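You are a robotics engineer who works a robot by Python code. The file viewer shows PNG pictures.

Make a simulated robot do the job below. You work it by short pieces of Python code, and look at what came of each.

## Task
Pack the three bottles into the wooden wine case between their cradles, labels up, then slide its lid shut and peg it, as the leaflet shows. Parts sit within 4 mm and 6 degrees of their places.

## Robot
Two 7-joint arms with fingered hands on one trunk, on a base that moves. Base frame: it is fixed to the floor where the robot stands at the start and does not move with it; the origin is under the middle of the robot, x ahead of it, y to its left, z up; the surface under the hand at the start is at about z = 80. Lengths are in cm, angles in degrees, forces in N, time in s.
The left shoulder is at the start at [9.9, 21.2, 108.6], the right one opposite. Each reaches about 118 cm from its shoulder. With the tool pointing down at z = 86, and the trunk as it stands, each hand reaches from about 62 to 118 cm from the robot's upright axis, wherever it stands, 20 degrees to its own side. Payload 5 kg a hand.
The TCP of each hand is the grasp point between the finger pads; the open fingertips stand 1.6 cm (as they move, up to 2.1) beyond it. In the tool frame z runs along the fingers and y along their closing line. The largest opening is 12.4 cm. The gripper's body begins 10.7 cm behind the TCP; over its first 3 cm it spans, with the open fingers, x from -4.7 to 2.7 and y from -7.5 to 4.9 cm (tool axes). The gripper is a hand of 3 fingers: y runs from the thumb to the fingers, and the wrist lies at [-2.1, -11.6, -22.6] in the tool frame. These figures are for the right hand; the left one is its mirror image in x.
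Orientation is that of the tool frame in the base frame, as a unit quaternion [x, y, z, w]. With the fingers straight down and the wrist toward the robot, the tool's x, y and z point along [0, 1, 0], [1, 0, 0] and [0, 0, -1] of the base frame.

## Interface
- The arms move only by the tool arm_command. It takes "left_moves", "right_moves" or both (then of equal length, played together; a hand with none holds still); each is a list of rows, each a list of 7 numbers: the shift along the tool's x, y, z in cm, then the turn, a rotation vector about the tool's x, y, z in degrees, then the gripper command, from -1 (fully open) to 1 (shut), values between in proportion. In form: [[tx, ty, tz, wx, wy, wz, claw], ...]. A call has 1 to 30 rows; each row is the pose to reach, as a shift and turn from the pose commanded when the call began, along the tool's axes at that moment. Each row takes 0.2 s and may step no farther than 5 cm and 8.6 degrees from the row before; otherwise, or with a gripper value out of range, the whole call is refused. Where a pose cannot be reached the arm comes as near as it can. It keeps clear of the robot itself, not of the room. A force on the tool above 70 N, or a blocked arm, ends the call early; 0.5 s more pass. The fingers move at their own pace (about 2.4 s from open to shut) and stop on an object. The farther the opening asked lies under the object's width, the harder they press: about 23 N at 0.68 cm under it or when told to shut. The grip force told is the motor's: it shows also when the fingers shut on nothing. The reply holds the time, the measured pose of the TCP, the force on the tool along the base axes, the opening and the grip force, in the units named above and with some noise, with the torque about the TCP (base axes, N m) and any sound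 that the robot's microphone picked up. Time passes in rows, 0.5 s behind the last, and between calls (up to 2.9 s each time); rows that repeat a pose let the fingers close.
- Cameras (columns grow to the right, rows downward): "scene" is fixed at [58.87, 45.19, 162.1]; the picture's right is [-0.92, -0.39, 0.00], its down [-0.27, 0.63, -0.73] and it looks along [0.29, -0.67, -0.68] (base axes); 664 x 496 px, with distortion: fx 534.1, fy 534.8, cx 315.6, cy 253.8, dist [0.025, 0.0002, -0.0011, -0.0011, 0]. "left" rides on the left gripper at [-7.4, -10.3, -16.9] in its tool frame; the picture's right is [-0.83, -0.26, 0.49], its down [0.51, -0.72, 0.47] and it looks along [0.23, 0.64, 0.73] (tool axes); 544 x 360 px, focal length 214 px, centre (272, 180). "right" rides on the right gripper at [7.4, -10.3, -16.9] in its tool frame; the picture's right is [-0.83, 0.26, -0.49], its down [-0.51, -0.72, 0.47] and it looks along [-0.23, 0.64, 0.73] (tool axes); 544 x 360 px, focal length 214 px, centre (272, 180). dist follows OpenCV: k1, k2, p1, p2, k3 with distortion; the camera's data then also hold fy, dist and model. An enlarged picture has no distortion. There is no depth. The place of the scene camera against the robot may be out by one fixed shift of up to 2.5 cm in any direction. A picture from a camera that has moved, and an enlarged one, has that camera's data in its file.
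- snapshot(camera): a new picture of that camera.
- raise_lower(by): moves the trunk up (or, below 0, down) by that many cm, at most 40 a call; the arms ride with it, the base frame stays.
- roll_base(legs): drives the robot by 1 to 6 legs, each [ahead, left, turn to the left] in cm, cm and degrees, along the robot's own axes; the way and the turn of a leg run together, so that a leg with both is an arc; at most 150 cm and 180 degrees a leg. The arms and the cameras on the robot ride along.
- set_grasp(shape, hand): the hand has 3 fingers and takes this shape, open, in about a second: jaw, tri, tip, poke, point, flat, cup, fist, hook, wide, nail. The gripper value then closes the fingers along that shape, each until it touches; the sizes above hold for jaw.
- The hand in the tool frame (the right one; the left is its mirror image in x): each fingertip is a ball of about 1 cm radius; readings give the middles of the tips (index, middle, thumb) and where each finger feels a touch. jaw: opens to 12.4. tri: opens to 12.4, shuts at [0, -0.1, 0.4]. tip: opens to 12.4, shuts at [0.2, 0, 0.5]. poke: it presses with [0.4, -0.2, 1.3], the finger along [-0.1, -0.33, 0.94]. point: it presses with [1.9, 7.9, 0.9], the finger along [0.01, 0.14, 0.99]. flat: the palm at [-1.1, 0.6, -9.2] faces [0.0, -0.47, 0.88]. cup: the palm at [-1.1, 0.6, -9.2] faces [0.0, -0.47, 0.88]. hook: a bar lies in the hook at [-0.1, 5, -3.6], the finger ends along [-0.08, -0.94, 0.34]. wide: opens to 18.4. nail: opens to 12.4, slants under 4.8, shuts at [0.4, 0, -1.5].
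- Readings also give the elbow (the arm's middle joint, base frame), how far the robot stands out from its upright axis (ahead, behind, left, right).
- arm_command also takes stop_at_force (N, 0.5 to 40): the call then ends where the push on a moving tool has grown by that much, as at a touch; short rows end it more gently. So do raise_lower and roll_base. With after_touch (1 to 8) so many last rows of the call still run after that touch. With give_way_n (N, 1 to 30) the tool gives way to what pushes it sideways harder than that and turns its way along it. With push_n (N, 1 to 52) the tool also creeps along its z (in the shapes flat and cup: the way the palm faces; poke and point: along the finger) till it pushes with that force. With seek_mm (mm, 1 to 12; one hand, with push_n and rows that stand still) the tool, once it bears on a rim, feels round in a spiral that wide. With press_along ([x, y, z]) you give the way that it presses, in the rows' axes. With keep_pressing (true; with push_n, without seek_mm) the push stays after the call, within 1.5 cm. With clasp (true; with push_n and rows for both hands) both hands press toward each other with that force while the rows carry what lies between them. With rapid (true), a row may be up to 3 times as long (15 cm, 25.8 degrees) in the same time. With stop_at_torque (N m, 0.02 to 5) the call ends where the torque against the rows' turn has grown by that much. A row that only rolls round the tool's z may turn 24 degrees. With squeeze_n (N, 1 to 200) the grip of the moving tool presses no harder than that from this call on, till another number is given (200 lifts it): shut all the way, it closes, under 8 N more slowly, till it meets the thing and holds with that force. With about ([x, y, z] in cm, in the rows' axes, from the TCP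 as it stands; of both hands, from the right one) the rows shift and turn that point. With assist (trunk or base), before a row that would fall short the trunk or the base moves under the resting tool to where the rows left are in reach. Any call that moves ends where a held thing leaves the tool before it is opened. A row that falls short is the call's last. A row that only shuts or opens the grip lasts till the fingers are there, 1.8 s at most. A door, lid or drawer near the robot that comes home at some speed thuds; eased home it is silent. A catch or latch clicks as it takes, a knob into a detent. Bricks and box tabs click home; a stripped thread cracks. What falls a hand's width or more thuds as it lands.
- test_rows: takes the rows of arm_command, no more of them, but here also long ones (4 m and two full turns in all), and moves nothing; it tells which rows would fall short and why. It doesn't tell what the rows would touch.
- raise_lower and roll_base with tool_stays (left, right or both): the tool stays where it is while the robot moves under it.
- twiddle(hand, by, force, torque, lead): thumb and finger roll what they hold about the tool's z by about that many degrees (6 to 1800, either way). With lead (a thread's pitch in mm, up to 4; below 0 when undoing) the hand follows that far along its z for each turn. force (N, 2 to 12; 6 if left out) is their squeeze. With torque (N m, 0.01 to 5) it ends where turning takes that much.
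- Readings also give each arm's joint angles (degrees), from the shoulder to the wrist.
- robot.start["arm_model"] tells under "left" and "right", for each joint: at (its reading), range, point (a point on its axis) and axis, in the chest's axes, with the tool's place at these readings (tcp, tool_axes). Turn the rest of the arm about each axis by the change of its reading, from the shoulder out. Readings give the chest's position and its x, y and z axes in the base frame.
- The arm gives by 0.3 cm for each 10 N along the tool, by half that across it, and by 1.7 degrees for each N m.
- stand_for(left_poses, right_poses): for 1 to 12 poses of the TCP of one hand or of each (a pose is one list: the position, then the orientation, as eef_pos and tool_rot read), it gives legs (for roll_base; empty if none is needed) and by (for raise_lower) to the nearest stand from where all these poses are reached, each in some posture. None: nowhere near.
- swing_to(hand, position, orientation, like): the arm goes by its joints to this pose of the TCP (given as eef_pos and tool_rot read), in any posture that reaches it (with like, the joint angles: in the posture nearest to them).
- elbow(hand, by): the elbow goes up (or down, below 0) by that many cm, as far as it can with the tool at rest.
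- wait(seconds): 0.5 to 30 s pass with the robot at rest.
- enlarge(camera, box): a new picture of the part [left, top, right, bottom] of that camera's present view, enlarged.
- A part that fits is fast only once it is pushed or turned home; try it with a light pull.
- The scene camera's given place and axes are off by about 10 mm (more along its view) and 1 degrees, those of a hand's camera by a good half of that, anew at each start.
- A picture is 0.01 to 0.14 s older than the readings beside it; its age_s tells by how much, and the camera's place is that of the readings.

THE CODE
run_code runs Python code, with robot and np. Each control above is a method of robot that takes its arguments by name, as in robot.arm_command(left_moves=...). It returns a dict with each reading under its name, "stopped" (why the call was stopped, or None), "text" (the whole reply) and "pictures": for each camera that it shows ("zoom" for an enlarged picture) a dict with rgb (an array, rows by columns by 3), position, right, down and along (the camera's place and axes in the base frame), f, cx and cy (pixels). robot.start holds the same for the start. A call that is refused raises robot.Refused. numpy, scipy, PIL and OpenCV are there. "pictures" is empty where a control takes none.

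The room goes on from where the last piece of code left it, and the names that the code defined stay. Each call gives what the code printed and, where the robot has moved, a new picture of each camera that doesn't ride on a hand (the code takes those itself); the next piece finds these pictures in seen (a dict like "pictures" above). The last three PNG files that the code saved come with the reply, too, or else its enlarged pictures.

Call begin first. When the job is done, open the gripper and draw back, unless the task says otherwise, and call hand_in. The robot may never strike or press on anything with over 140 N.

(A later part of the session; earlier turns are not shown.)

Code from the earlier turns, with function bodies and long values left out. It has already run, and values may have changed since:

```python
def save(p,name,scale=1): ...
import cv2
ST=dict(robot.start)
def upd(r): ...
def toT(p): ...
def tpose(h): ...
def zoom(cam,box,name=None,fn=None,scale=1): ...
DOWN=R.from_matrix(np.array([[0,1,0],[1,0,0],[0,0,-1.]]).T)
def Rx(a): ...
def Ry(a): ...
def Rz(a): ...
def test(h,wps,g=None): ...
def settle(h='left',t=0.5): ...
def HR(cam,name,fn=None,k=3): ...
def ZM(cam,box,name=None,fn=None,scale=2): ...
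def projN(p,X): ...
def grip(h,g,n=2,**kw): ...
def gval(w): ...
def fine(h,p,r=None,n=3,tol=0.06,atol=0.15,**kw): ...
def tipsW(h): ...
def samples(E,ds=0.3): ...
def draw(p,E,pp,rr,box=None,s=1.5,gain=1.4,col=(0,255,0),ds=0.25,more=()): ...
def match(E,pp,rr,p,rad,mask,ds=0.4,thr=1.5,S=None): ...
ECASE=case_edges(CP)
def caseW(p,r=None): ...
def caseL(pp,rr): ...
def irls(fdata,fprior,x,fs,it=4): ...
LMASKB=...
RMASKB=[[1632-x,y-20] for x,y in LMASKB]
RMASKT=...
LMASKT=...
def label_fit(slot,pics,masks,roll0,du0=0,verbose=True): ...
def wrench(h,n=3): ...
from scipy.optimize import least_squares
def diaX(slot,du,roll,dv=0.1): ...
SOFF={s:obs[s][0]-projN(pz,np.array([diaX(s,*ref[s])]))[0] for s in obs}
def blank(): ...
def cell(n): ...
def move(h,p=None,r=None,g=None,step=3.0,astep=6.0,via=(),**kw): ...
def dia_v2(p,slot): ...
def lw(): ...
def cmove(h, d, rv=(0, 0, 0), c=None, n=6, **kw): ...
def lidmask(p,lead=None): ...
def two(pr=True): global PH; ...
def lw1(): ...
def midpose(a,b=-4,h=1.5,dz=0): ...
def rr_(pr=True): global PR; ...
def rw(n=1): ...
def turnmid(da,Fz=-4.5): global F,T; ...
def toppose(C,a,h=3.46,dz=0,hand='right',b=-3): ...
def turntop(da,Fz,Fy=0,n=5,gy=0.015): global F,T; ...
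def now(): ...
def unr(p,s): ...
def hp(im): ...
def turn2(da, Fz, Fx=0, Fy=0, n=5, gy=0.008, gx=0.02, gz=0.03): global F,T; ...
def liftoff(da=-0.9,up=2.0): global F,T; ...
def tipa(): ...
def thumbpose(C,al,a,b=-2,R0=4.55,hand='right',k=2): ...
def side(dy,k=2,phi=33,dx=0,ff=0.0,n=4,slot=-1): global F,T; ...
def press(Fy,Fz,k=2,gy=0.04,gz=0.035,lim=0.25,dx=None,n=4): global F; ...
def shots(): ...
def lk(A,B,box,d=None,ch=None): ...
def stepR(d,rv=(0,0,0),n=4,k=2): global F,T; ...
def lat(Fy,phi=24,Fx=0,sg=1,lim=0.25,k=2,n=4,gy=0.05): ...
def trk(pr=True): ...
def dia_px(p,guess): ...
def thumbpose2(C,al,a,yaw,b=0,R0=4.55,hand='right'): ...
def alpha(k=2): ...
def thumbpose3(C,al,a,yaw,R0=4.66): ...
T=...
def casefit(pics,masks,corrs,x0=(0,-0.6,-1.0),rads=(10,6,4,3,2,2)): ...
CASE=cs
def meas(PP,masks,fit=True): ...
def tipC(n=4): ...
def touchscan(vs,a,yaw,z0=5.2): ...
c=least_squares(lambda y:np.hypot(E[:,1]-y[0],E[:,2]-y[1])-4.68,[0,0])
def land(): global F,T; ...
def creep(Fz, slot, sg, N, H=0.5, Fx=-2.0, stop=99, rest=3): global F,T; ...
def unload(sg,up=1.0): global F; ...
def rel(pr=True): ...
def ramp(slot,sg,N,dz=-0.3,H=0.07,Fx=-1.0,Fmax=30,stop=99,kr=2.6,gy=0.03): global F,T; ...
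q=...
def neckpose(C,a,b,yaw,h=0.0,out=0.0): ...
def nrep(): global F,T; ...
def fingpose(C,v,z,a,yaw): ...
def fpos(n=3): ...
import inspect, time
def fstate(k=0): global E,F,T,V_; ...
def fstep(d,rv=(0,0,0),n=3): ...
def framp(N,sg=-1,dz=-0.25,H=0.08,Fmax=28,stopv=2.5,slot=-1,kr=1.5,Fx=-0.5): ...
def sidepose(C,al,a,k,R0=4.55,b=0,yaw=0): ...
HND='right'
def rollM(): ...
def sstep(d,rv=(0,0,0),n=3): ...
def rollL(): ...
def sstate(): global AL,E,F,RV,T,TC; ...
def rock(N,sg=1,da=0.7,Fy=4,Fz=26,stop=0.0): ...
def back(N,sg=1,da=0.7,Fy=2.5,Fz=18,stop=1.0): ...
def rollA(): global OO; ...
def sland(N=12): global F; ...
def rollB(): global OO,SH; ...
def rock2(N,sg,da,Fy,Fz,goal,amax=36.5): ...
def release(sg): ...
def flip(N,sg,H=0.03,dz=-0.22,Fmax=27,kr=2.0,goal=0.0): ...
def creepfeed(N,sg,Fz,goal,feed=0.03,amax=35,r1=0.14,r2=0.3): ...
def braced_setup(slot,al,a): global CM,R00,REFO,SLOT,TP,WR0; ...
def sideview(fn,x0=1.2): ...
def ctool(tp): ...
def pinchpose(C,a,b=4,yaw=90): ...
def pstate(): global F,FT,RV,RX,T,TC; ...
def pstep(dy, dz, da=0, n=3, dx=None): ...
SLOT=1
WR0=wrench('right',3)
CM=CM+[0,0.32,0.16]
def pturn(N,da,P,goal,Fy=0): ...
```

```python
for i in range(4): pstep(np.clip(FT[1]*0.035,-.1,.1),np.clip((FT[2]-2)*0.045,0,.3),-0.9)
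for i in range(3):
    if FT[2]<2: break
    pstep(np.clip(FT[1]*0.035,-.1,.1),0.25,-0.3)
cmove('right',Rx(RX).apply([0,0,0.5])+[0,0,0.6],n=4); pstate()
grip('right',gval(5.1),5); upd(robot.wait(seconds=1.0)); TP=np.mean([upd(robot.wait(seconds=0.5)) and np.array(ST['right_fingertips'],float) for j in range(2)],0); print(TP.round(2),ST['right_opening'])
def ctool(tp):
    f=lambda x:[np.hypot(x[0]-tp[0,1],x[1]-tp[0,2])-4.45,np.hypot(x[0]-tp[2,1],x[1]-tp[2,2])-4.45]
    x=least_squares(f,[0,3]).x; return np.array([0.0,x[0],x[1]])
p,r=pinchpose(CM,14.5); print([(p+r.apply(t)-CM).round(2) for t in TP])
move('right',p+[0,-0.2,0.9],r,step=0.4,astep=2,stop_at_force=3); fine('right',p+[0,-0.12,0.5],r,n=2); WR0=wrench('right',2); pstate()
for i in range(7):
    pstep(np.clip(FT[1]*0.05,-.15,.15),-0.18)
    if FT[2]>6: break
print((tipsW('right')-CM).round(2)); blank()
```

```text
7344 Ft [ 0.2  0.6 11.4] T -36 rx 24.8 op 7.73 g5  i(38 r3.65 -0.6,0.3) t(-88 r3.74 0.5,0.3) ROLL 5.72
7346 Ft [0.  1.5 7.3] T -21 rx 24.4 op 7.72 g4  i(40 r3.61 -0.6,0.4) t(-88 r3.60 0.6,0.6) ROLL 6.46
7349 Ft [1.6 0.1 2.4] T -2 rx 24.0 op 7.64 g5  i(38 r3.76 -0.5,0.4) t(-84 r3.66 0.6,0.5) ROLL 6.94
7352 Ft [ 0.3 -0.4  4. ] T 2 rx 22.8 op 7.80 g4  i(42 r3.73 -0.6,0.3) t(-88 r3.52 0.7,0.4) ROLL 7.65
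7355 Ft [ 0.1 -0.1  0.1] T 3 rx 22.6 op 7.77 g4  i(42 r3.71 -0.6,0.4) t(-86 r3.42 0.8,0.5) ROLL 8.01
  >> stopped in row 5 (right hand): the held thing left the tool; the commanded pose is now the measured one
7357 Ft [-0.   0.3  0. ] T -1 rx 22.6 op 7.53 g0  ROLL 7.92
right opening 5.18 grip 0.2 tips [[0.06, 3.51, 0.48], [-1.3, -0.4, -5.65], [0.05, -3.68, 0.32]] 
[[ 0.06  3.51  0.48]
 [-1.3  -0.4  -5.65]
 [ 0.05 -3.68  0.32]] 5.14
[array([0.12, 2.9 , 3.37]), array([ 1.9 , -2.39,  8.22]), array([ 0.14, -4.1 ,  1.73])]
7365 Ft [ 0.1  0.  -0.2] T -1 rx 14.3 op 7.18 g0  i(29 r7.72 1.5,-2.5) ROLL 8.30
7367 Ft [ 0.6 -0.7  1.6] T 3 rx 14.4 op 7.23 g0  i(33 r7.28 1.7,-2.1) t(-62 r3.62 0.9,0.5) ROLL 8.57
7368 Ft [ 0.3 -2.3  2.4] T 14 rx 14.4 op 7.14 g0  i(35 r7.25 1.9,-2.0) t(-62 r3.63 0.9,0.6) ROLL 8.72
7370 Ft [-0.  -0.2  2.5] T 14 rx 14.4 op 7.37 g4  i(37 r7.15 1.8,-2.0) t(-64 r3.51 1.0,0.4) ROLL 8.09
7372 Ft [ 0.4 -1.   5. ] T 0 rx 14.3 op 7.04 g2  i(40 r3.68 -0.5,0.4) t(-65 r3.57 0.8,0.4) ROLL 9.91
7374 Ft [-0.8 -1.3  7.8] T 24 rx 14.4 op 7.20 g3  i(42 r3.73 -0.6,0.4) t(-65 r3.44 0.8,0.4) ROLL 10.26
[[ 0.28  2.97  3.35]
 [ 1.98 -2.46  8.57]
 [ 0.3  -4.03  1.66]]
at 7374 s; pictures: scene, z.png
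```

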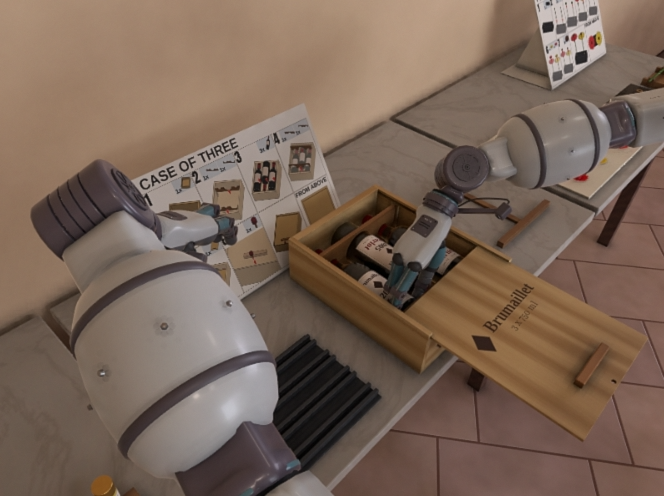

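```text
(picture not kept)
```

```python
for i in range(2): pstep(np.clip(FT[1]*0.035,-.1,.1),-0.16,0.4)
grip('right',gval(4.55),3); pstate()
pturn(8,0.9,18,0.3); print((tipsW('right')-CM).round(2),OO); blank()
```

```text
7376 Ft [-0.6  0.9  8.3] T 5 rx 14.8 op 7.20 g2  i(41 r3.77 -0.6,0.4) t(-67 r3.51 0.8,0.4) ROLL 10.53
7377 Ft [0.2 0.4 9.8] T 7 rx 15.1 op 7.20 g3  i(40 r3.70 -0.6,0.4) t(-67 r3.55 0.8,0.4) ROLL 10.71
right opening 5.36 grip 4.7 tips [[-0.07, 3.67, 0.45], [-1.3, -0.38, -6.12], [0.02, -3.63, 0.27]] 
7379 Ft [0.5 0.7 8.5] T 12 rx 15.3 op 7.30 g4  i(40 r3.83 -0.5,0.3) t(-68 r3.54 0.8,0.5) ROLL 10.86
7380 Ft [ 1.   1.7 11. ] T -2 rx 15.7 op 7.09 g5  i(42 r3.77 -0.5,0.4) t(-67 r3.49 0.6,0.4) ROLL 11.00
7382 Ft [-0.4  0.9 14.8] T -16 rx 16.4 op 7.09 g5  i(41 r3.78 -0.5,0.4) t(-68 r3.44 0.7,0.4) ROLL 11.17
7383 Ft [-0.7  0.9 15.6] T -24 rx 17.4 op 7.20 g5  i(41 r3.74 -0.6,0.4) t(-71 r3.40 0.7,0.4) ROLL 11.22
7385 Ft [-1.2 -0.3 19.4] T -29 rx 17.9 op 7.21 g5  i(42 r3.78 -0.5,0.4) t(-73 r3.41 0.6,0.5) ROLL 11.46
7386 Ft [ 0.5  1.  16.3] T -29 rx 19.0 op 7.17 g5  i(41 r3.57 -0.6,0.4) t(-75 r3.44 0.6,0.4) ROLL 10.42
7388 Ft [ 0.7  0.8 17.6] T -22 rx 20.0 op 7.25 g5  i(41 r3.66 -0.5,0.4) t(-77 r3.40 0.7,0.4) ROLL 9.92
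7391 Ft [-0.3 -0.4 16.4] T -16 rx 21.3 op 7.25 g5  i(43 r3.75 -0.5,0.5) t(-77 r3.19 0.8,0.4) ROLL 9.16
7394 Ft [-0.1  0.7 18.5] T -11 rx 21.9 op 7.25 g5  i(41 r3.73 -0.5,0.3) t(-78 r3.19 0.7,0.4) ROLL 9.08
[[ 0.3   2.85  3.32]
 [ 1.94 -3.3   7.79]
 [ 0.18 -3.93  0.74]] {1: (0.0038154404927773326, 6.982667303973135), 0: (0.5994859728962183, -6.166871209201089)}
at 7395 s; pictures: scene, z.png
```

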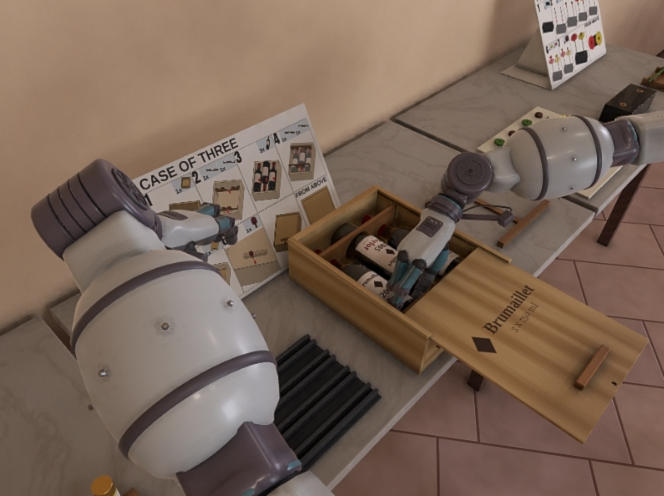

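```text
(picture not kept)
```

```python
for i in range(5):
    if FT[2]<2: break
    pstep(np.clip(FT[1]*0.035,-.1,.1),np.clip((FT[2]-0)*0.045,0.1,.35),-0.2)
grip('right',gval(5.7),3)
cmove('right',Rx(RX).apply([0,0,0.6])+[0,0,0.8],n=4); p0,r0=tpose('right'); move('right',p0+[0.5,-0.5,9],r0,step=1.2,stop_at_force=4)
move('right',[86,-18,101],Rz(90)*DOWN,stop_at_force=5); trk(); 
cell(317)
```

```text
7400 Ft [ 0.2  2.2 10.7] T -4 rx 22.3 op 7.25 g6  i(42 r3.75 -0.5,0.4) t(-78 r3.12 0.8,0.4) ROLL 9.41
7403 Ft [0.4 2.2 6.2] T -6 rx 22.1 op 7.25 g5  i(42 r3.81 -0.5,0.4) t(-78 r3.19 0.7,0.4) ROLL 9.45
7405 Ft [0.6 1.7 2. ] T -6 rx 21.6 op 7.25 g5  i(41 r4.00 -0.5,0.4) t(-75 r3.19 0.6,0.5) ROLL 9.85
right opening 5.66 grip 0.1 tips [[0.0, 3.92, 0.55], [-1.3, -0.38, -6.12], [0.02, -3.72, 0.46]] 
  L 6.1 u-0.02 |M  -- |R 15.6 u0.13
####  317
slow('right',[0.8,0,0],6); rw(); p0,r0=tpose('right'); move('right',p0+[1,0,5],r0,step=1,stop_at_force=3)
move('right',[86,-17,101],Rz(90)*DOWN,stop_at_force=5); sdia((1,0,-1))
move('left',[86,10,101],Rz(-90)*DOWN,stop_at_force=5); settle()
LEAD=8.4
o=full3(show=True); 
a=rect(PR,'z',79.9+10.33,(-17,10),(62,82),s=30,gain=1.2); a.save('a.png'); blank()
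at 7424 s; pictures: scene, 12298_zoom.png, 12301_zoom.png, 12306_zoom.png
```

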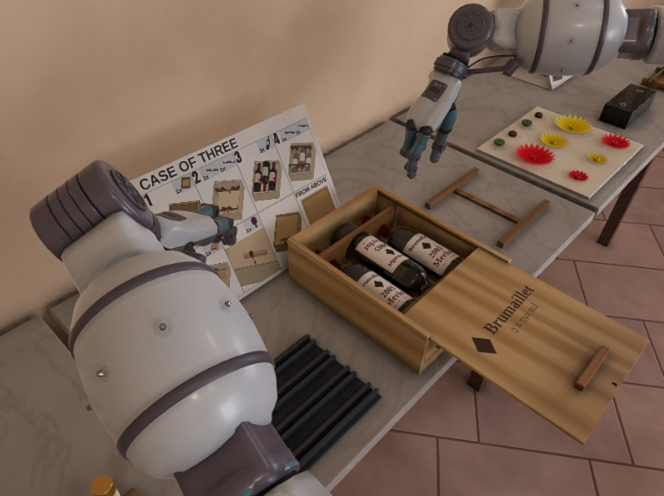

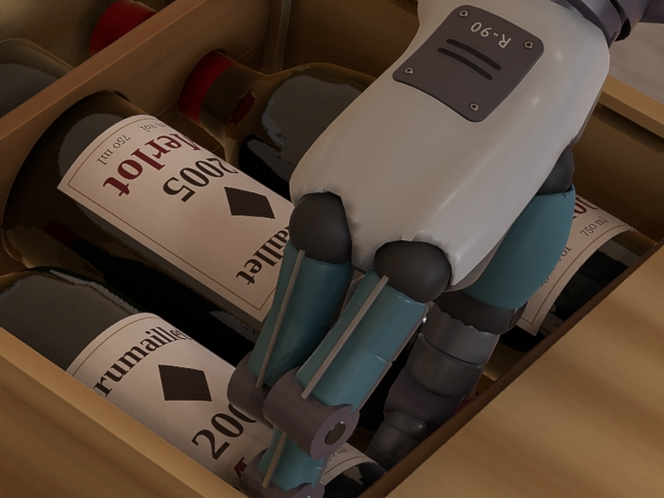

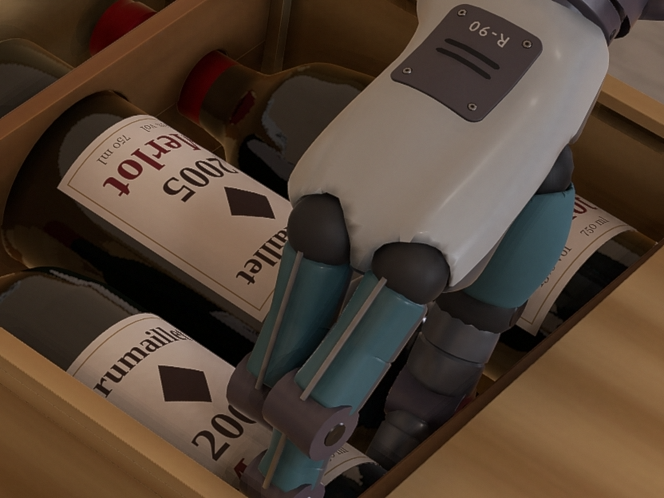

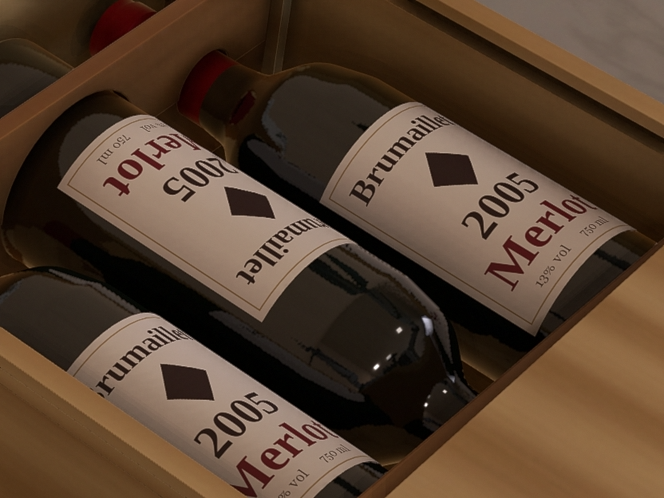

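```python
move('left',[86,10,101],Rz(-90)*DOWN,via=[([85,22,104],Rz(-80)*DOWN)],stop_at_force=5); settle()
PH=HR('left','Lx'); PR=HR('right','Rx'); save(PH,'a.png',0.7); save(PR,'b.png',0.7); blank()
```

```text
at 7436 s; pictures: scene, a.png, b.png, z.png
```

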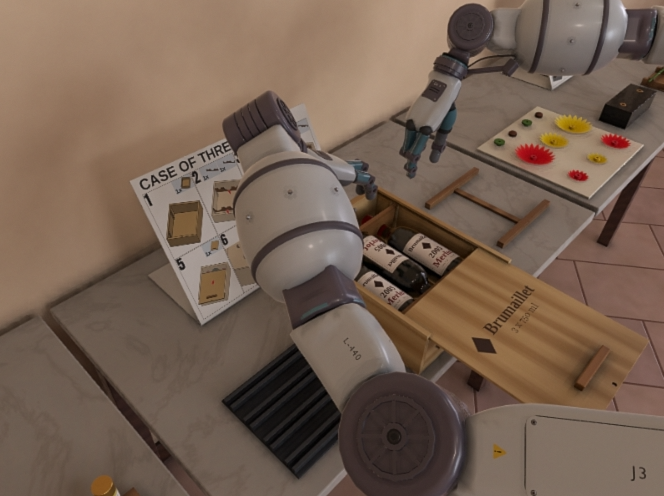

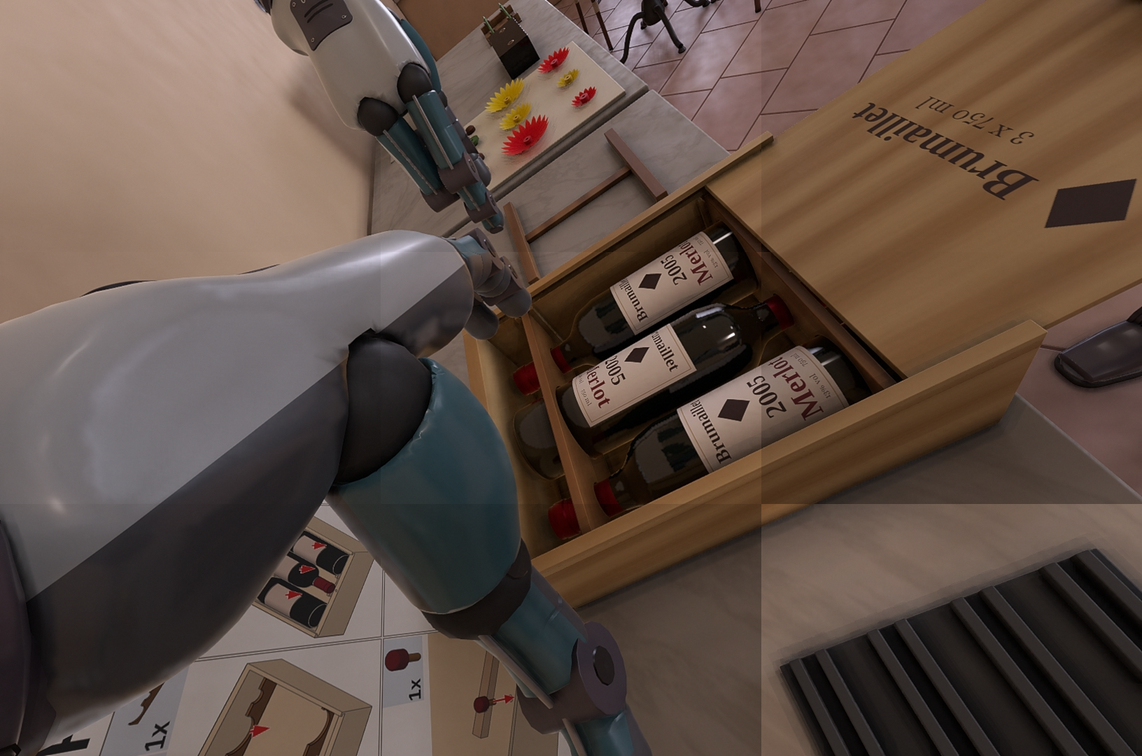

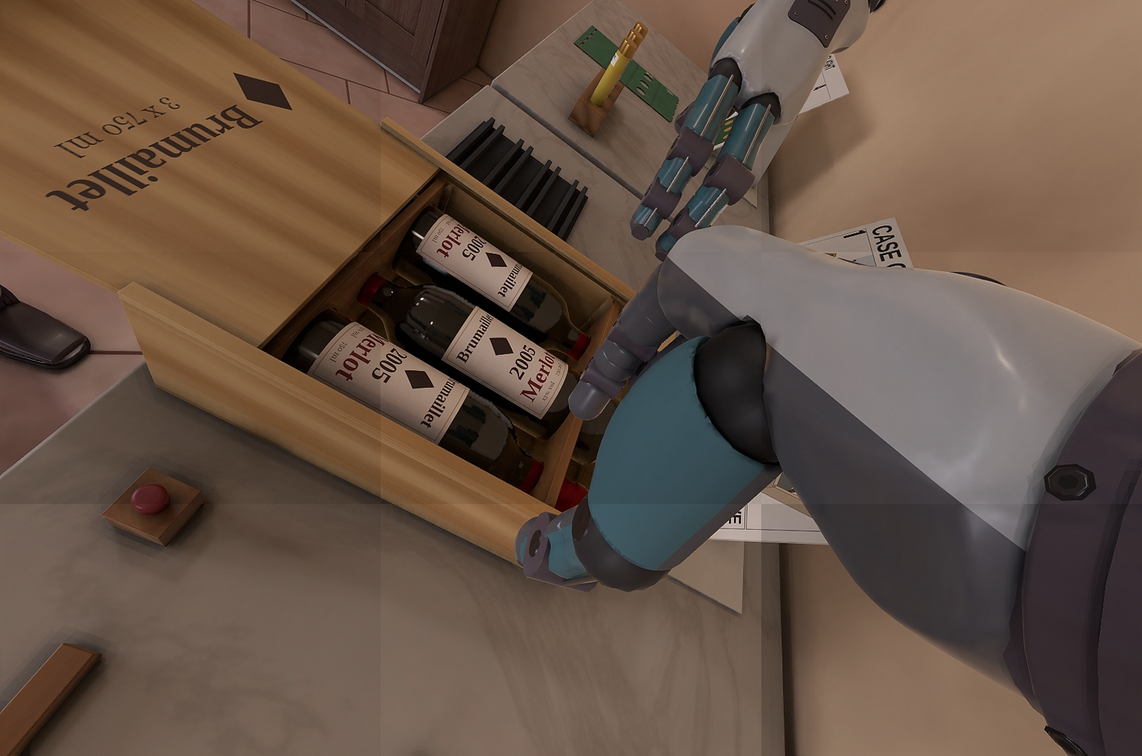

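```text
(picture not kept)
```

```python
LEAD=5.8
mk=[[LMASKB,LMASKT,lidmask(PH)],[RMASKB,RMASKT,lidmask(PR)]]
C0=CASE
cs,PP=casefit([PH,PR],mk,[(-.15,-.23,.02),(-.14,-.26,.09)],x0=(0,0.4,-0.5)); print(cs[0].round(2),cs[1].as_rotvec(degrees=True).round(2))
CASE=cs
o=meas(PP,mk)
draw(PP[0],ECASE,*CASE,s=0.8).save('a.png'); draw(PP[1],ECASE,*CASE,s=0.8).save('b.png')
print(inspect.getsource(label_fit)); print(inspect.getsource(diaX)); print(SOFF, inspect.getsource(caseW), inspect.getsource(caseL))
```

```text
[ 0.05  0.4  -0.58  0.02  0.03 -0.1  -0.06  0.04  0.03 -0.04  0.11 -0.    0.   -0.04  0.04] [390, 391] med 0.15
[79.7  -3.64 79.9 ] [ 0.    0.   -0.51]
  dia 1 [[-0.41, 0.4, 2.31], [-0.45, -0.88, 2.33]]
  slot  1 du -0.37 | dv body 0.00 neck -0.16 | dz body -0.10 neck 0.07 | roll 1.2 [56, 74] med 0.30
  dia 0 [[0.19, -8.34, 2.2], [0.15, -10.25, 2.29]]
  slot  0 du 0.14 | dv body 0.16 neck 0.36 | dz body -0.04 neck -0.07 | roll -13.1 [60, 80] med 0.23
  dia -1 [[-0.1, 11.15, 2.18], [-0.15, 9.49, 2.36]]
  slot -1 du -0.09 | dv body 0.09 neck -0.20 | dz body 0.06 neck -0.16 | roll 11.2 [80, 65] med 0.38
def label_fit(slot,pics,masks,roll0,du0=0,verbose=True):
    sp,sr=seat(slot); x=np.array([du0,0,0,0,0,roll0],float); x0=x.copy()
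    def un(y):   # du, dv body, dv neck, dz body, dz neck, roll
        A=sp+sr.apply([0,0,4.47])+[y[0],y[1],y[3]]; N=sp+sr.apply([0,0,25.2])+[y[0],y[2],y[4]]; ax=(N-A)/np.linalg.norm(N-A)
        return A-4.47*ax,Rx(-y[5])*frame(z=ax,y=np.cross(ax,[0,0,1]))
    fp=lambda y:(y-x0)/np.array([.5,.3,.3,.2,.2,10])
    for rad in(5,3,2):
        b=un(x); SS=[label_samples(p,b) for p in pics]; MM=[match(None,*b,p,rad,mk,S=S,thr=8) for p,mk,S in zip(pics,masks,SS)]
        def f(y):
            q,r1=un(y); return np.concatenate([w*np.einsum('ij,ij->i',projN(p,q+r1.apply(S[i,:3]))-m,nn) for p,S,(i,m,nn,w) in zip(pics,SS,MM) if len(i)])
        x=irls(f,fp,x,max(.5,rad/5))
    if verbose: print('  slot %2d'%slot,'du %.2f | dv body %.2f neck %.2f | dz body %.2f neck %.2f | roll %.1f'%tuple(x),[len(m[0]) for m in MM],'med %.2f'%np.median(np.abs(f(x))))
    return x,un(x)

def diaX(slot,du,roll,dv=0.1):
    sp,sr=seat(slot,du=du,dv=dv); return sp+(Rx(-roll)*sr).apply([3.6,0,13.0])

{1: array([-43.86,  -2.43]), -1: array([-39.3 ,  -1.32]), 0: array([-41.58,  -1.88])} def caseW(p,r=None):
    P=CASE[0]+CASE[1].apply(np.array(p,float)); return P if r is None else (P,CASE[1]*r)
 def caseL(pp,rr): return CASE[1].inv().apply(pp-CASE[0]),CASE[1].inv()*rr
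at 7436 s; pictures: a.png, b.png
```

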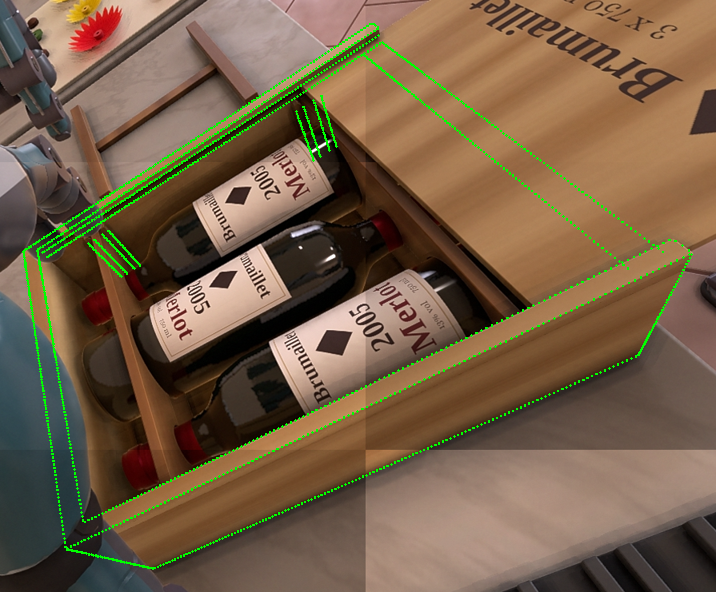

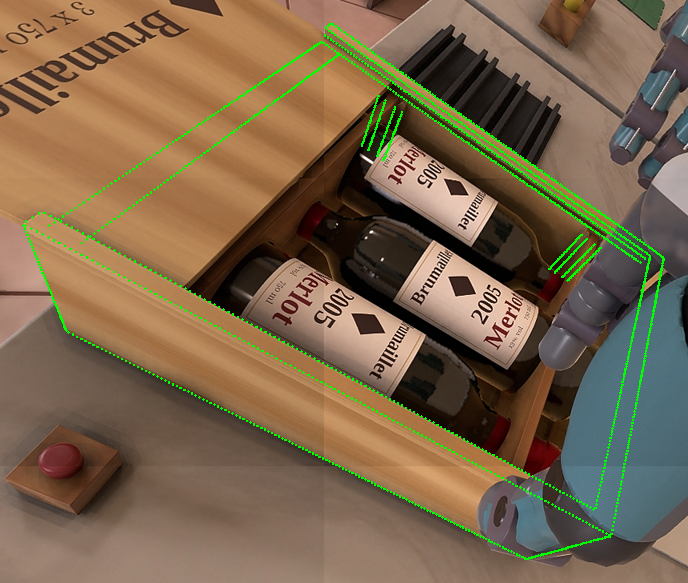

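```python
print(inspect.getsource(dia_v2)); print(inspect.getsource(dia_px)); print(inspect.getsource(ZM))
q=ZM('left',[0,0,544,360]); c=projN(q,np.array([diaX(s,0,0) for s in (1,0,-1)])); print(c*544/q['rgb'].shape[1], q['rgb'].shape)
cc=c*544/q['rgb'].shape[1]; LB=[int(cc[:,0].mean()-52),int(cc[:,1].mean()-45),int(cc[:,0].mean()+60),int(cc[:,1].mean()+45)]; print(LB)
q=ZM('left',LB); print([dia_v2(q,s) for s in (1,0,-1)])
```

```text
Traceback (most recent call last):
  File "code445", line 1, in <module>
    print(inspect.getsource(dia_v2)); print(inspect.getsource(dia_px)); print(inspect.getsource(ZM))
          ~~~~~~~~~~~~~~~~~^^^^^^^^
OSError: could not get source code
at 7436 s; pictures: none, as the robot has not moved
```

```python
q=ZM('left',[0,0,544,360]); c=projN(q,np.array([diaX(s,0,0) for s in (1,0,-1)])); print(c*544/q['rgb'].shape[1], q['rgb'].shape)
cc=c*544/q['rgb'].shape[1]; LB=[int(cc[:,0].mean()-56),int(cc[:,1].mean()-42),int(cc[:,0].mean()+64),int(cc[:,1].mean()+42)]; print(LB)
for j in range(3):
    q=ZM('left',LB); print([None if x is None else x.round(2).tolist() for x in [dia_v2(q,s) for s in (1,0,-1)]],q['position'].round(2))
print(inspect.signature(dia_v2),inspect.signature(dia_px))
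```

```text
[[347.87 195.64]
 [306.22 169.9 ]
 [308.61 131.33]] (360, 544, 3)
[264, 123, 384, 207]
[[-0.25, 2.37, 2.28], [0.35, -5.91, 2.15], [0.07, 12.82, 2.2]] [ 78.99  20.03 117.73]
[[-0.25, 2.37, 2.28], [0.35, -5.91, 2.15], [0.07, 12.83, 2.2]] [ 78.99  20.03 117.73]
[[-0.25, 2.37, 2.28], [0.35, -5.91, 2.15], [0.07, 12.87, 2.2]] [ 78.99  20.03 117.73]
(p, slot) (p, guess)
at 7436 s; pictures: 12332_zoom.png, 12333_zoom.png, 12334_zoom.png
```

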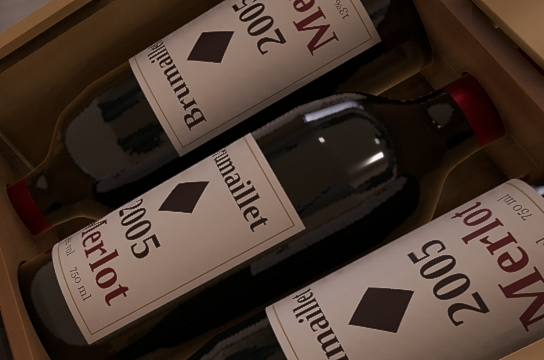

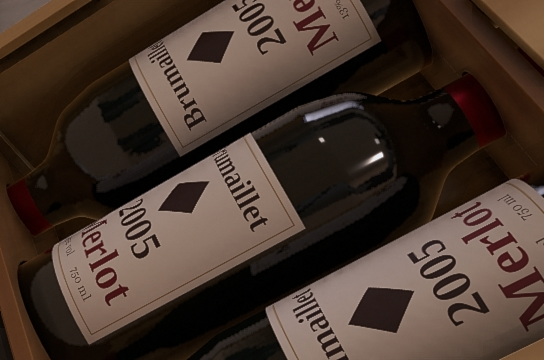

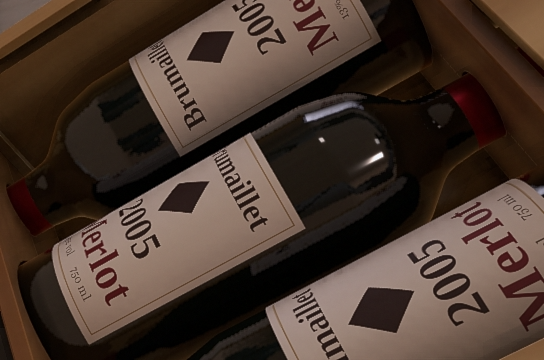

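```python
LQ={k:q[k] for k in ('position','right','down','along')}
TRUE0={1:(-0.42,-0.25),0:(0.17,-9.3),-1:(-0.12,10.3)}; RAW0={1:(-0.25,2.37),0:(0.35,-5.91),-1:(0.07,12.83)}
def ltrk():
    global OO
    q=ZM('left',LB); q.update(LQ); OO={}
    for s in (1,0,-1):
        d=dia_v2(q,s)
        if d is not None and abs(d[2]-2.2)<0.17: OO[s]=np.array(d[:2])-RAW0[s]
    ref=OO.get(0,np.zeros(2)); out={s:OO[s]-ref+TRUE0[s] for s in OO}
    print('[case %.2f %.1f|%s]'%(ref[0],ref[1],' '.join('%s u%.2f %.1f'%('RML'[s+1],*out[s]) for s in (1,-1) if s in out)),end=' ')
    return out
def rollC():
    global DU
    o=ltrk(); DU=o[SLOT][0] if SLOT in o else np.nan
    return o[SLOT][1] if SLOT in o else np.nan
ROLL=rollC; SLOT=-1
grip('right',gval(5.0),5); upd(robot.wait(seconds=1.0)); TP=np.mean([upd(robot.wait(seconds=0.5)) and np.array(ST['right_fingertips'],float) for j in range(2)],0); print(TP.round(2),ST['right_opening'])
CM=caseW([-8.45,-7.97,4.95])+[0.12,0.15,-0.08]
p,r=pinchpose(CM,-25,b=3); print([(p+r.apply(t)-CM).round(2) for t in TP])
test('right',[(p+[0,0,8],r),(p,r),pinchpose(CM,-12,b=3)])
move('right',p+[0.5,0.2,9],r,step=1.5,astep=5,stop_at_force=3,via=[([76,-16,101],Rz(90)*DOWN)]); WR0=wrench('right',2)
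move('right',p+[0.1,0.1,2.2],r,step=0.7,stop_at_force=2); fine('right',p+[0,0.1,1.3],r); WR0=wrench('right',3); pstate()
z=zoom('left',[240,90,440,220],fn='a.png',scale=1.6); blank()
```

```text
right opening 4.94 grip 0.0 tips [[0.02, 3.38, 0.45], [-1.27, -0.54, -5.68], [0.03, -3.6, 0.29]] 
[[ 0.02  3.38  0.45]
 [-1.27 -0.54 -5.68]
 [ 0.03 -3.6   0.29]] 4.94
[array([0.12, 4.35, 0.92]), array([1.73, 3.36, 8.07]), array([ 0.12, -1.91,  4.02])]
every row is in reach
right fingertips at the last pose, as now bent (base frame): [[63.6, -33.2, 86.5], [64.2, -36.1, 93.4], [61.1, -39.5, 88.2]]
[case 0.02 -0.0|L u-0.42 -0.0 R u-0.14 10.2] 7457 Ft [-0.2  0.2 -0.2] T -0 rx -25.1 op 6.98 g0  ROLL 10.16
at 7457 s; pictures: scene, a.png, z.png
```

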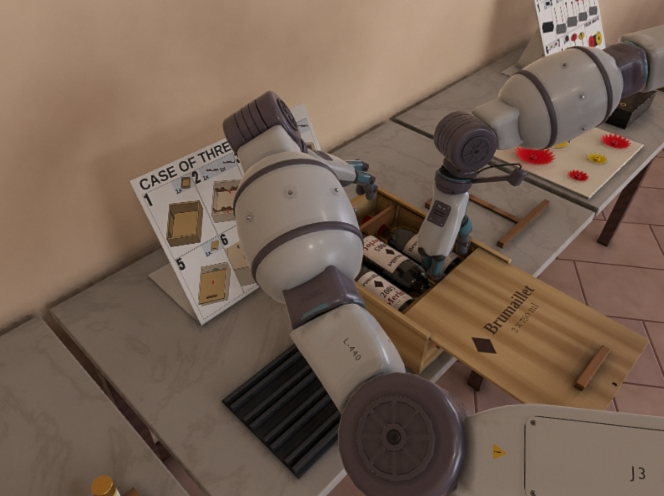

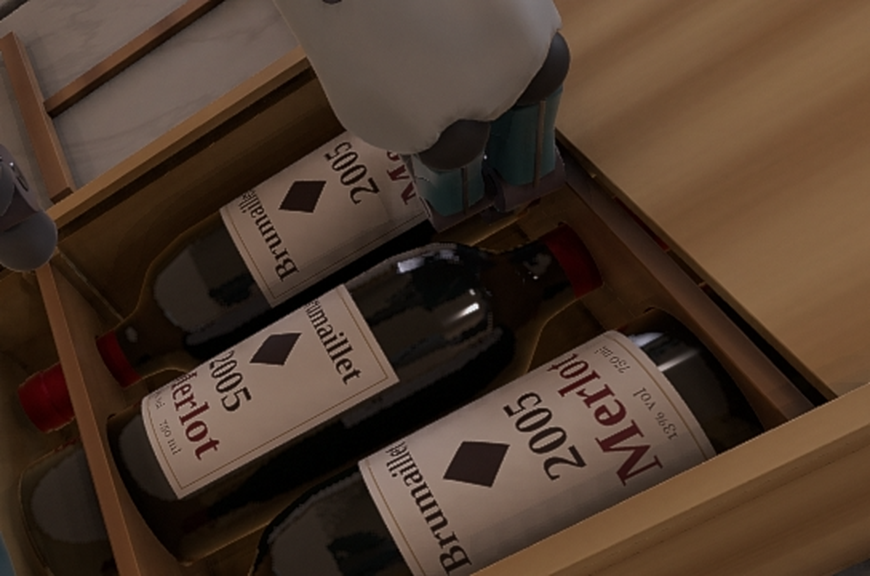

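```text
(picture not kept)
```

```python
for i in range(4):
    cmove('right',[0,-0.02,-0.22],n=2); F=toT(ST['right_force'])-WR0[0]
    if np.linalg.norm(F)>2 or ST['right_touch']: break
pstate()
for i in range(7):
    pstep(np.clip(FT[1]*0.06,-.15,.15),-0.16)
    if FT[2]>3 and TC[0] is not None and TC[2] is not None: break
print((tipsW('right')-CM).round(2)); blank()
```

```text
[case 0.02 0.1|L u-0.42 -0.5 R u-0.13 9.9] 7460 Ft [0.  0.3 0.2] T 2 rx -25.1 op 7.16 g0  i(71 r3.89 -0.7,0.6) ROLL 9.88
[case 0.03 -0.3|L u-0.42 -0.9 R u-0.14 9.8] 7462 Ft [ 0.6 -0.2  1.7] T -2 rx -25.1 op 6.72 g1  i(74 r3.71 -0.6,0.5) t(-23 r3.64 0.6,0.8) ROLL 9.76
[case 0.04 -0.2|L u-0.42 -1.4 R u-0.13 9.8] 7464 Ft [ 0.  -0.4  3.3] T 6 rx -25.1 op 6.91 g0  i(75 r3.80 -0.5,0.6) t(-23 r3.65 0.8,0.7) ROLL 9.83
[[-0.01  4.41  1.36]
 [ 1.62  3.54  8.76]
 [ 0.02 -1.83  4.32]]
at 7464 s; pictures: scene, z.png
```

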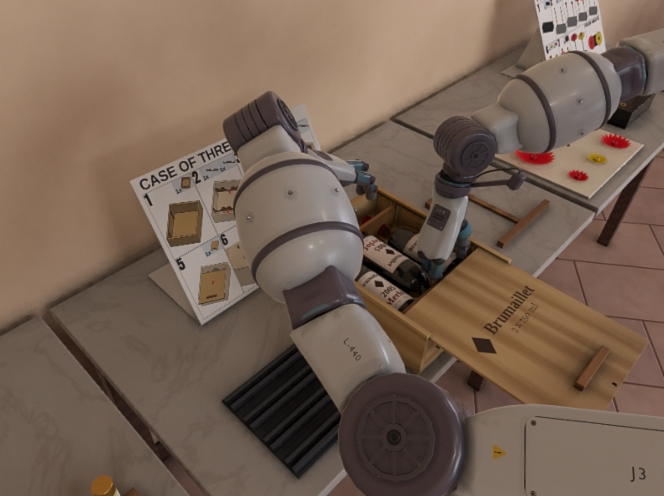

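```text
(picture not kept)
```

```python
def vstep(P,da,Fy=0,Fx=-0.2,n=3,lz=0.2):
    cmove(HND,[np.clip((F[0]-Fx)*0.04,-.08,.08),np.clip((F[1]-Fy)*0.04,-.12,.12),np.clip((F[2]-P)*0.05,-lz,lz)],(da,0,0),c=CM,n=n); pstate()
def vturn(N,da,P,goal,Fy=0,Fx=-0.2):
    for i in range(N):
        vstep(P,da,Fy,Fx)
        if not np.sign(da)*RV>np.sign(da)*goal or abs(T)>70: break
for i in range(3): vstep(14,0.4,-0.8)
vturn(5,0.9,16,0.5,-0.8); print(F.round(1)); blank()
```

```text
[case 0.06 0.1|L u-0.42 -2.1 R u-0.13 9.3] 7466 Ft [ 0.1 -1.2  5.5] T -6 rx -24.7 op 6.89 g0  i(77 r3.81 -0.6,0.7) t(-23 r3.65 0.6,0.6) ROLL 9.28
[case 0.07 0.1|L u-0.41 -2.5 R u-0.12 8.7] 7468 Ft [-0.1 -2.6  7.1] T -4 rx -24.8 op 6.99 g0  i(79 r3.82 -0.5,0.7) t(-25 r3.69 0.5,0.6) ROLL 8.70
[case 0.09 0.4|L u-0.41 -3.0 R u-0.11 7.2] 7470 Ft [-0.6 -4.1  8.7] T -12 rx -24.6 op 7.21 g1  t(-25 r3.83 0.7,0.5) ROLL 7.19
[case 0.10 0.7|L u-0.41 -3.6 R u-0.10 5.7] 7471 Ft [-0.3 -5.1 10.6] T -17 rx -23.9 op 7.23 g0  i(83 r3.65 -0.6,0.8) t(-30 r3.58 0.6,0.5) ROLL 5.73
[case 0.12 0.7|L u-0.40 -3.9 R u-0.10 4.8] 7473 Ft [ 0.1 -4.7 13.8] T -31 rx -22.9 op 7.36 g0  t(-30 r3.57 0.7,0.5) ROLL 4.77
[case 0.11 1.6|L u-0.41 -4.4 R u-0.10 3.8] 7475 Ft [ 0.7 -7.7 13.2] T -22 rx -22.2 op 7.23 g0  t(-30 r3.75 0.5,0.5) ROLL 3.76
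[case 0.13 2.2|L u-0.40 -5.7 R u-0.10 5.2] 7477 Ft [ -0.2 -10.6  17. ] T -19 rx -21.0 op 7.07 g0  i(76 r3.67 -0.5,0.7) t(-32 r3.86 0.5,0.5) ROLL 5.20
[case 0.11 1.9|L u-0.40 -7.7 R u-0.08 3.0] 7480 Ft [-0.7 -7.4 14.3] T 1 rx -19.8 op 7.00 g0  i(73 r3.92 -0.5,0.5) t(-29 r3.64 0.6,0.4) ROLL 2.96
[-0.7 -2.1 15.9]
at 7480 s; pictures: scene, z.png
```

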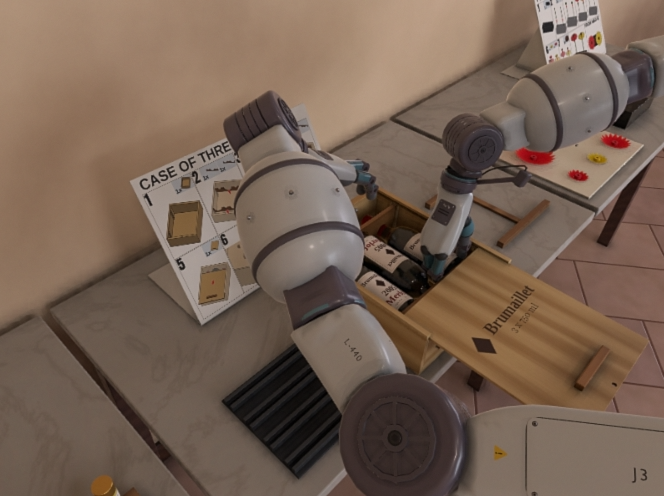

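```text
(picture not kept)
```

```python
LCAM={k:PP[0][k] for k in ('position','right','down','along')}; SCASE=samples(ECASE,0.4); CX=np.zeros(3); CASE0=CASE
LB2=[250,84,440,210]
def handmask(q,h='right',rad=4.2):
    p,r=tpose(h); P=np.array([p+r.apply([x,y,z]) for x in(-3.2,2.6) for y in(-7.5,7.5) for z in(1.5,-12)]+[p+r.apply([x,y,-24]) for x in(-6,10) for y in(-16,0)])
    return cv2.convexHull(np.clip(projN(q,P),-5000,5000).astype('float32'))[:,0]
def ltrk(pr=True,show=False):
    global OO,CX,CASE
    q=ZM('left',LB2); q.update(LCAM); mk=[handmask(q),lidmask(q),np.array([[0,0],[70,0],[70,200],[0,200]],'float32')]
    un=lambda y:(CASE0[0]+[y[0],y[1],0],Rz(y[2])*CASE0[1]); x=CX.copy()
    for rad in (4,2):
        a,b=un(x); idx,m,nn,w=match(None,a,b,q,rad,mk,S=SCASE,thr=2)
        def f(y):
            a,b=un(y); return w*np.einsum('ij,ij->i',projN(q,a+b.apply(SCASE[idx,:3]))-m,nn)
        x=irls(f,lambda y:(y-CX)/np.array([.15,.5,.5]),x,0.6)
    CX=x; CASE=un(x)
    if show: draw(q,ECASE,*CASE,s=2).save('a.png'); print(len(idx),np.median(np.abs(f(x))))
    q=ZM('left',LB); q.update(LCAM); OO={}
    for s in (1,0,-1):
        d=dia_v2(q,s)
        if d is not None and abs(d[2]-2.23)<0.2: OO[s]=np.array(d[:2])+[0,-0.8]
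    if pr: print('[%.2f %.2f %.1f|%s]'%(*x,' '.join('%s u%.2f %.1f'%('RML'[s+1],*OO[s]) for s in OO)),end=' ')
    return OO
t0=time.time(); ltrk(show=True); print(time.time()-t0); ltrk(); print(); blank()
```

```text
126 0.17262096937234112
[-0.06 0.11 0.3|L u-0.20 -9.2 M u0.35 -9.6 R u0.06 2.6] 12.534321308135986
[-0.06 0.12 0.4|L u-0.18 -9.3 M u0.36 -9.9 R u0.06 3.0]
at 7486 s; pictures: a.png, z.png
```

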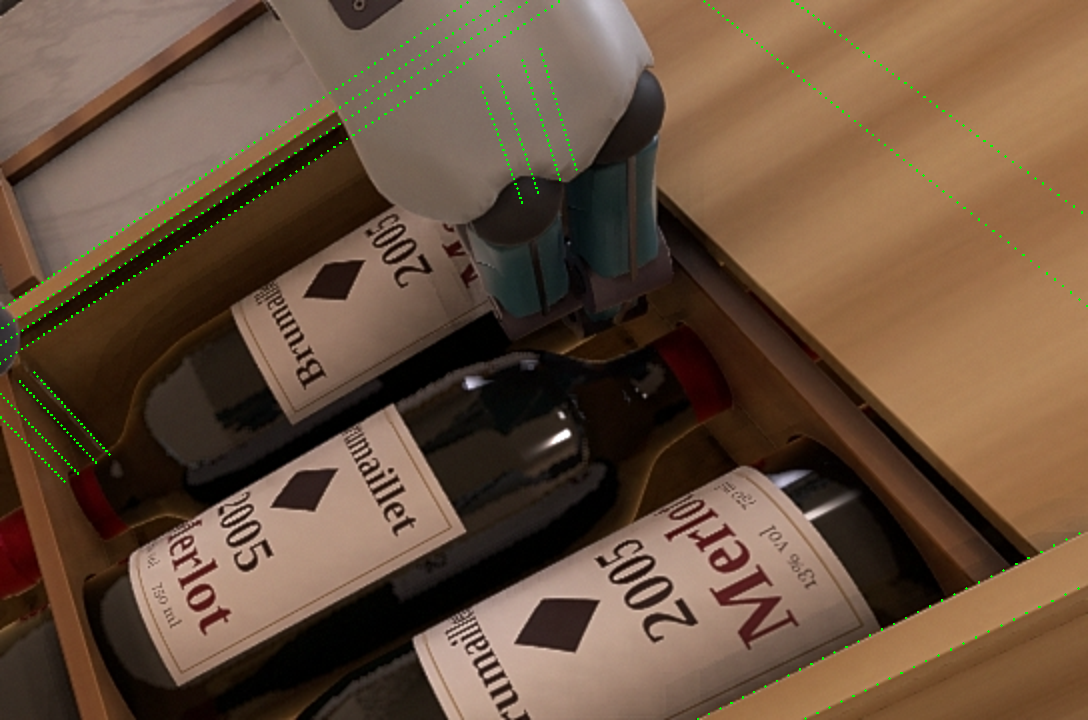

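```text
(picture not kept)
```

```python
ltrk2=ltrk
def ltrk():
    global OO
    q=ZM('left',LB); q.update(LQ); OO={}
    for s in (1,0,-1):
        d=dia_v2(q,s)
        if d is not None and abs(d[2]-2.2)<0.17: OO[s]=np.array(d[:2])-RAW0[s]
    ref=OO.get(0,np.zeros(2)); out={s:OO[s]-ref+TRUE0[s] for s in OO}
    print('[case %.2f %.1f|%s]'%(ref[0],ref[1],' '.join('%s u%.2f %.1f'%('RML'[s+1],*out[s]) for s in (1,-1) if s in out)),end=' ')
    return out
CASE=CASE0
vturn(7,0.8,13,-1.2,-1.0); blank()
```

```text
[case 0.09 1.6|L u-0.41 -8.9 R u-0.09 1.0] 7492 Ft [-0.1 -3.9 12.2] T 4 rx -18.7 op 7.05 g0  i(72 r3.86 -0.5,0.5) t(-30 r3.72 0.7,0.5) ROLL 0.95
[case 0.09 1.7|L u-0.41 -8.9 R u-0.10 1.0] 7495 Ft [ 0.3 -4.  12.1] T 4 rx -18.1 op 6.95 g0  i(73 r3.62 -0.5,0.5) t(-33 r3.60 0.7,0.5) ROLL 1.00
[case 0.11 1.8|L u-0.41 -8.8 R u-0.10 0.0] 7498 Ft [-0.2 -6.  13.5] T -4 rx -17.4 op 6.95 g0  i(72 r3.75 -0.4,0.5) t(-34 r3.64 0.6,0.5) ROLL 0.01
[case 0.09 1.7|L u-0.42 -8.8 R u-0.10 -0.8] 7500 Ft [ 0.  -4.7 11.6] T 1 rx -16.5 op 7.02 g0  i(69 r3.87 -0.6,0.5) t(-33 r3.66 0.6,0.5) ROLL -0.81
[case 0.09 1.7|L u-0.42 -8.8 R u-0.11 -1.2] 7503 Ft [ 0.4 -4.8 12.2] T 3 rx -15.4 op 7.02 g0  i(70 r3.92 -0.5,0.5) t(-33 r3.61 0.6,0.5) ROLL -1.21
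at 7504 s; pictures: scene, z.png
```

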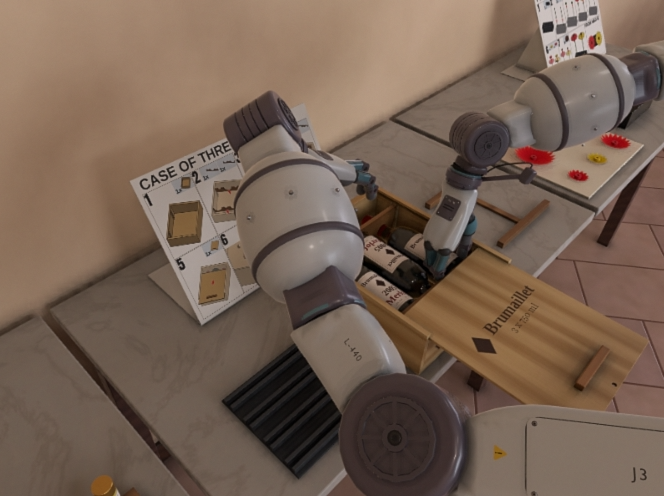

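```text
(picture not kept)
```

```python
for i in range(6):
    vstep(0.5,np.clip(0.5*(RV+1.2),-.5,.5)-0.15,0,0,lz=0.25)
    if F[2]<2: break
grip('right',gval(5.9),3); cmove('right',[0,0.1,1.5],n=4); pstate()
for i in range(3): upd(robot.wait(seconds=4)); ltrk(); print(ST['time_s'])
blank()
```

```text
[case 0.06 1.1|L u-0.42 -8.8 R u-0.13 -2.2] 7507 Ft [ 0.1 -1.5  7.8] T 7 rx -15.3 op 7.03 g0  i(69 r3.90 -0.4,0.5) t(-37 r3.62 0.6,0.6) ROLL -2.21
[case 0.04 0.6|L u-0.42 -8.5 R u-0.14 -1.2] 7510 Ft [ 0.2 -1.   4.3] T 5 rx -15.8 op 7.05 g0  i(68 r3.80 -0.7,0.5) t(-32 r3.65 0.6,0.6) ROLL -1.20
[case 0.02 0.5|L u-0.43 -8.5 R u-0.17 -3.5] 7513 Ft [ 0.6 -0.1  2.1] T 1 rx -16.3 op 6.95 g0  i(66 r4.02 -0.4,0.4) t(-31 r3.69 0.7,0.6) ROLL -3.45
[case 0.04 0.3|L u-0.42 -8.6 R u-0.14 -3.5] 7515 Ft [-1.1  0.3  1.7] T 3 rx -17.0 op 6.92 g0  i(70 r3.97 -0.5,0.6) t(-30 r3.53 0.7,0.8) ROLL -3.48
right opening 5.87 grip 0.1 tips [[0.0, 3.89, 0.47], [-1.2, -0.56, -5.68], [0.02, -3.95, 0.23]] 
[case 0.03 0.0|L u-0.43 -8.2 R u-0.15 -3.4] 7518 Ft [-0.2  0.6  0.4] T 0 rx -17.2 op 7.84 g0  ROLL -3.35
[case 0.02 -0.1|L u-0.43 -8.1 R u-0.15 -3.3] 7521.6
[case 0.03 -0.1|L u-0.43 -8.1 R u-0.15 -3.3] 7525.6
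[case 0.03 -0.1|L u-0.43 -8.1 R u-0.15 -3.3] 7529.6
at 7530 s; pictures: scene, z.png
```

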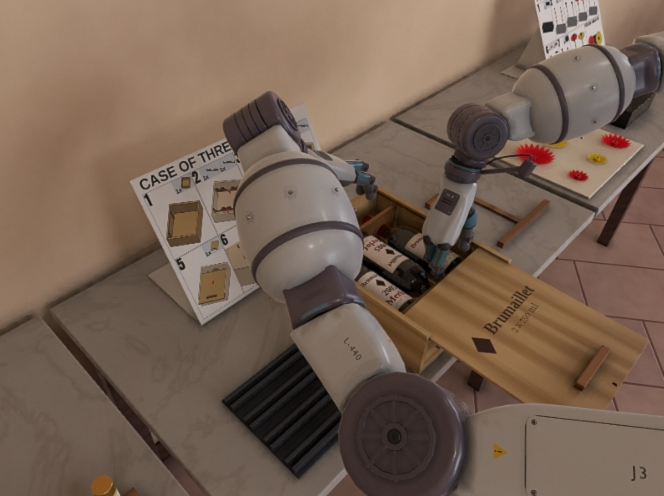

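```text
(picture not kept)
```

```python
p0,r0=tpose('right'); move('right',p0+[0.3,0.3,7],r0,step=1.2,stop_at_force=3)
TP=np.array(ST['right_fingertips'],float); KK=2
CM=caseW([-7.6,7.97,4.95])+[0.12,0.3,0.0]
r=Rx(5)*Ry(3)*Rz(90)*DOWN
# thumb on the left wall's top, index outside in the air
pw=caseW([-7.0,12.85,10.98+1.05])+[0.12,0.3,0.0]; p=pw-r.apply(TP[2]); print(p)
test('right',[(p+[0,0,4],r),(p,r)])
print(tipsW('left').round(1), (p+r.apply(TP)).round(1))
```

```text
[72.97 13.49 92.5 ]
every row is in reach
right fingertips at the last pose, as now bent (base frame): [[74.1, -10.6, 92.5], [73.8, -15.8, 98.2], [71.2, -18.0, 92.0]]
[[ 85.1  -0.  102.8]
 [ 87.5  -0.2 102.7]
 [ 86.1  20.4 102.9]] [[72.9 17.4 92.4]
 [74.5 12.4 98. ]
 [72.9  9.6 91.9]]
at 7533 s; pictures: scene
```

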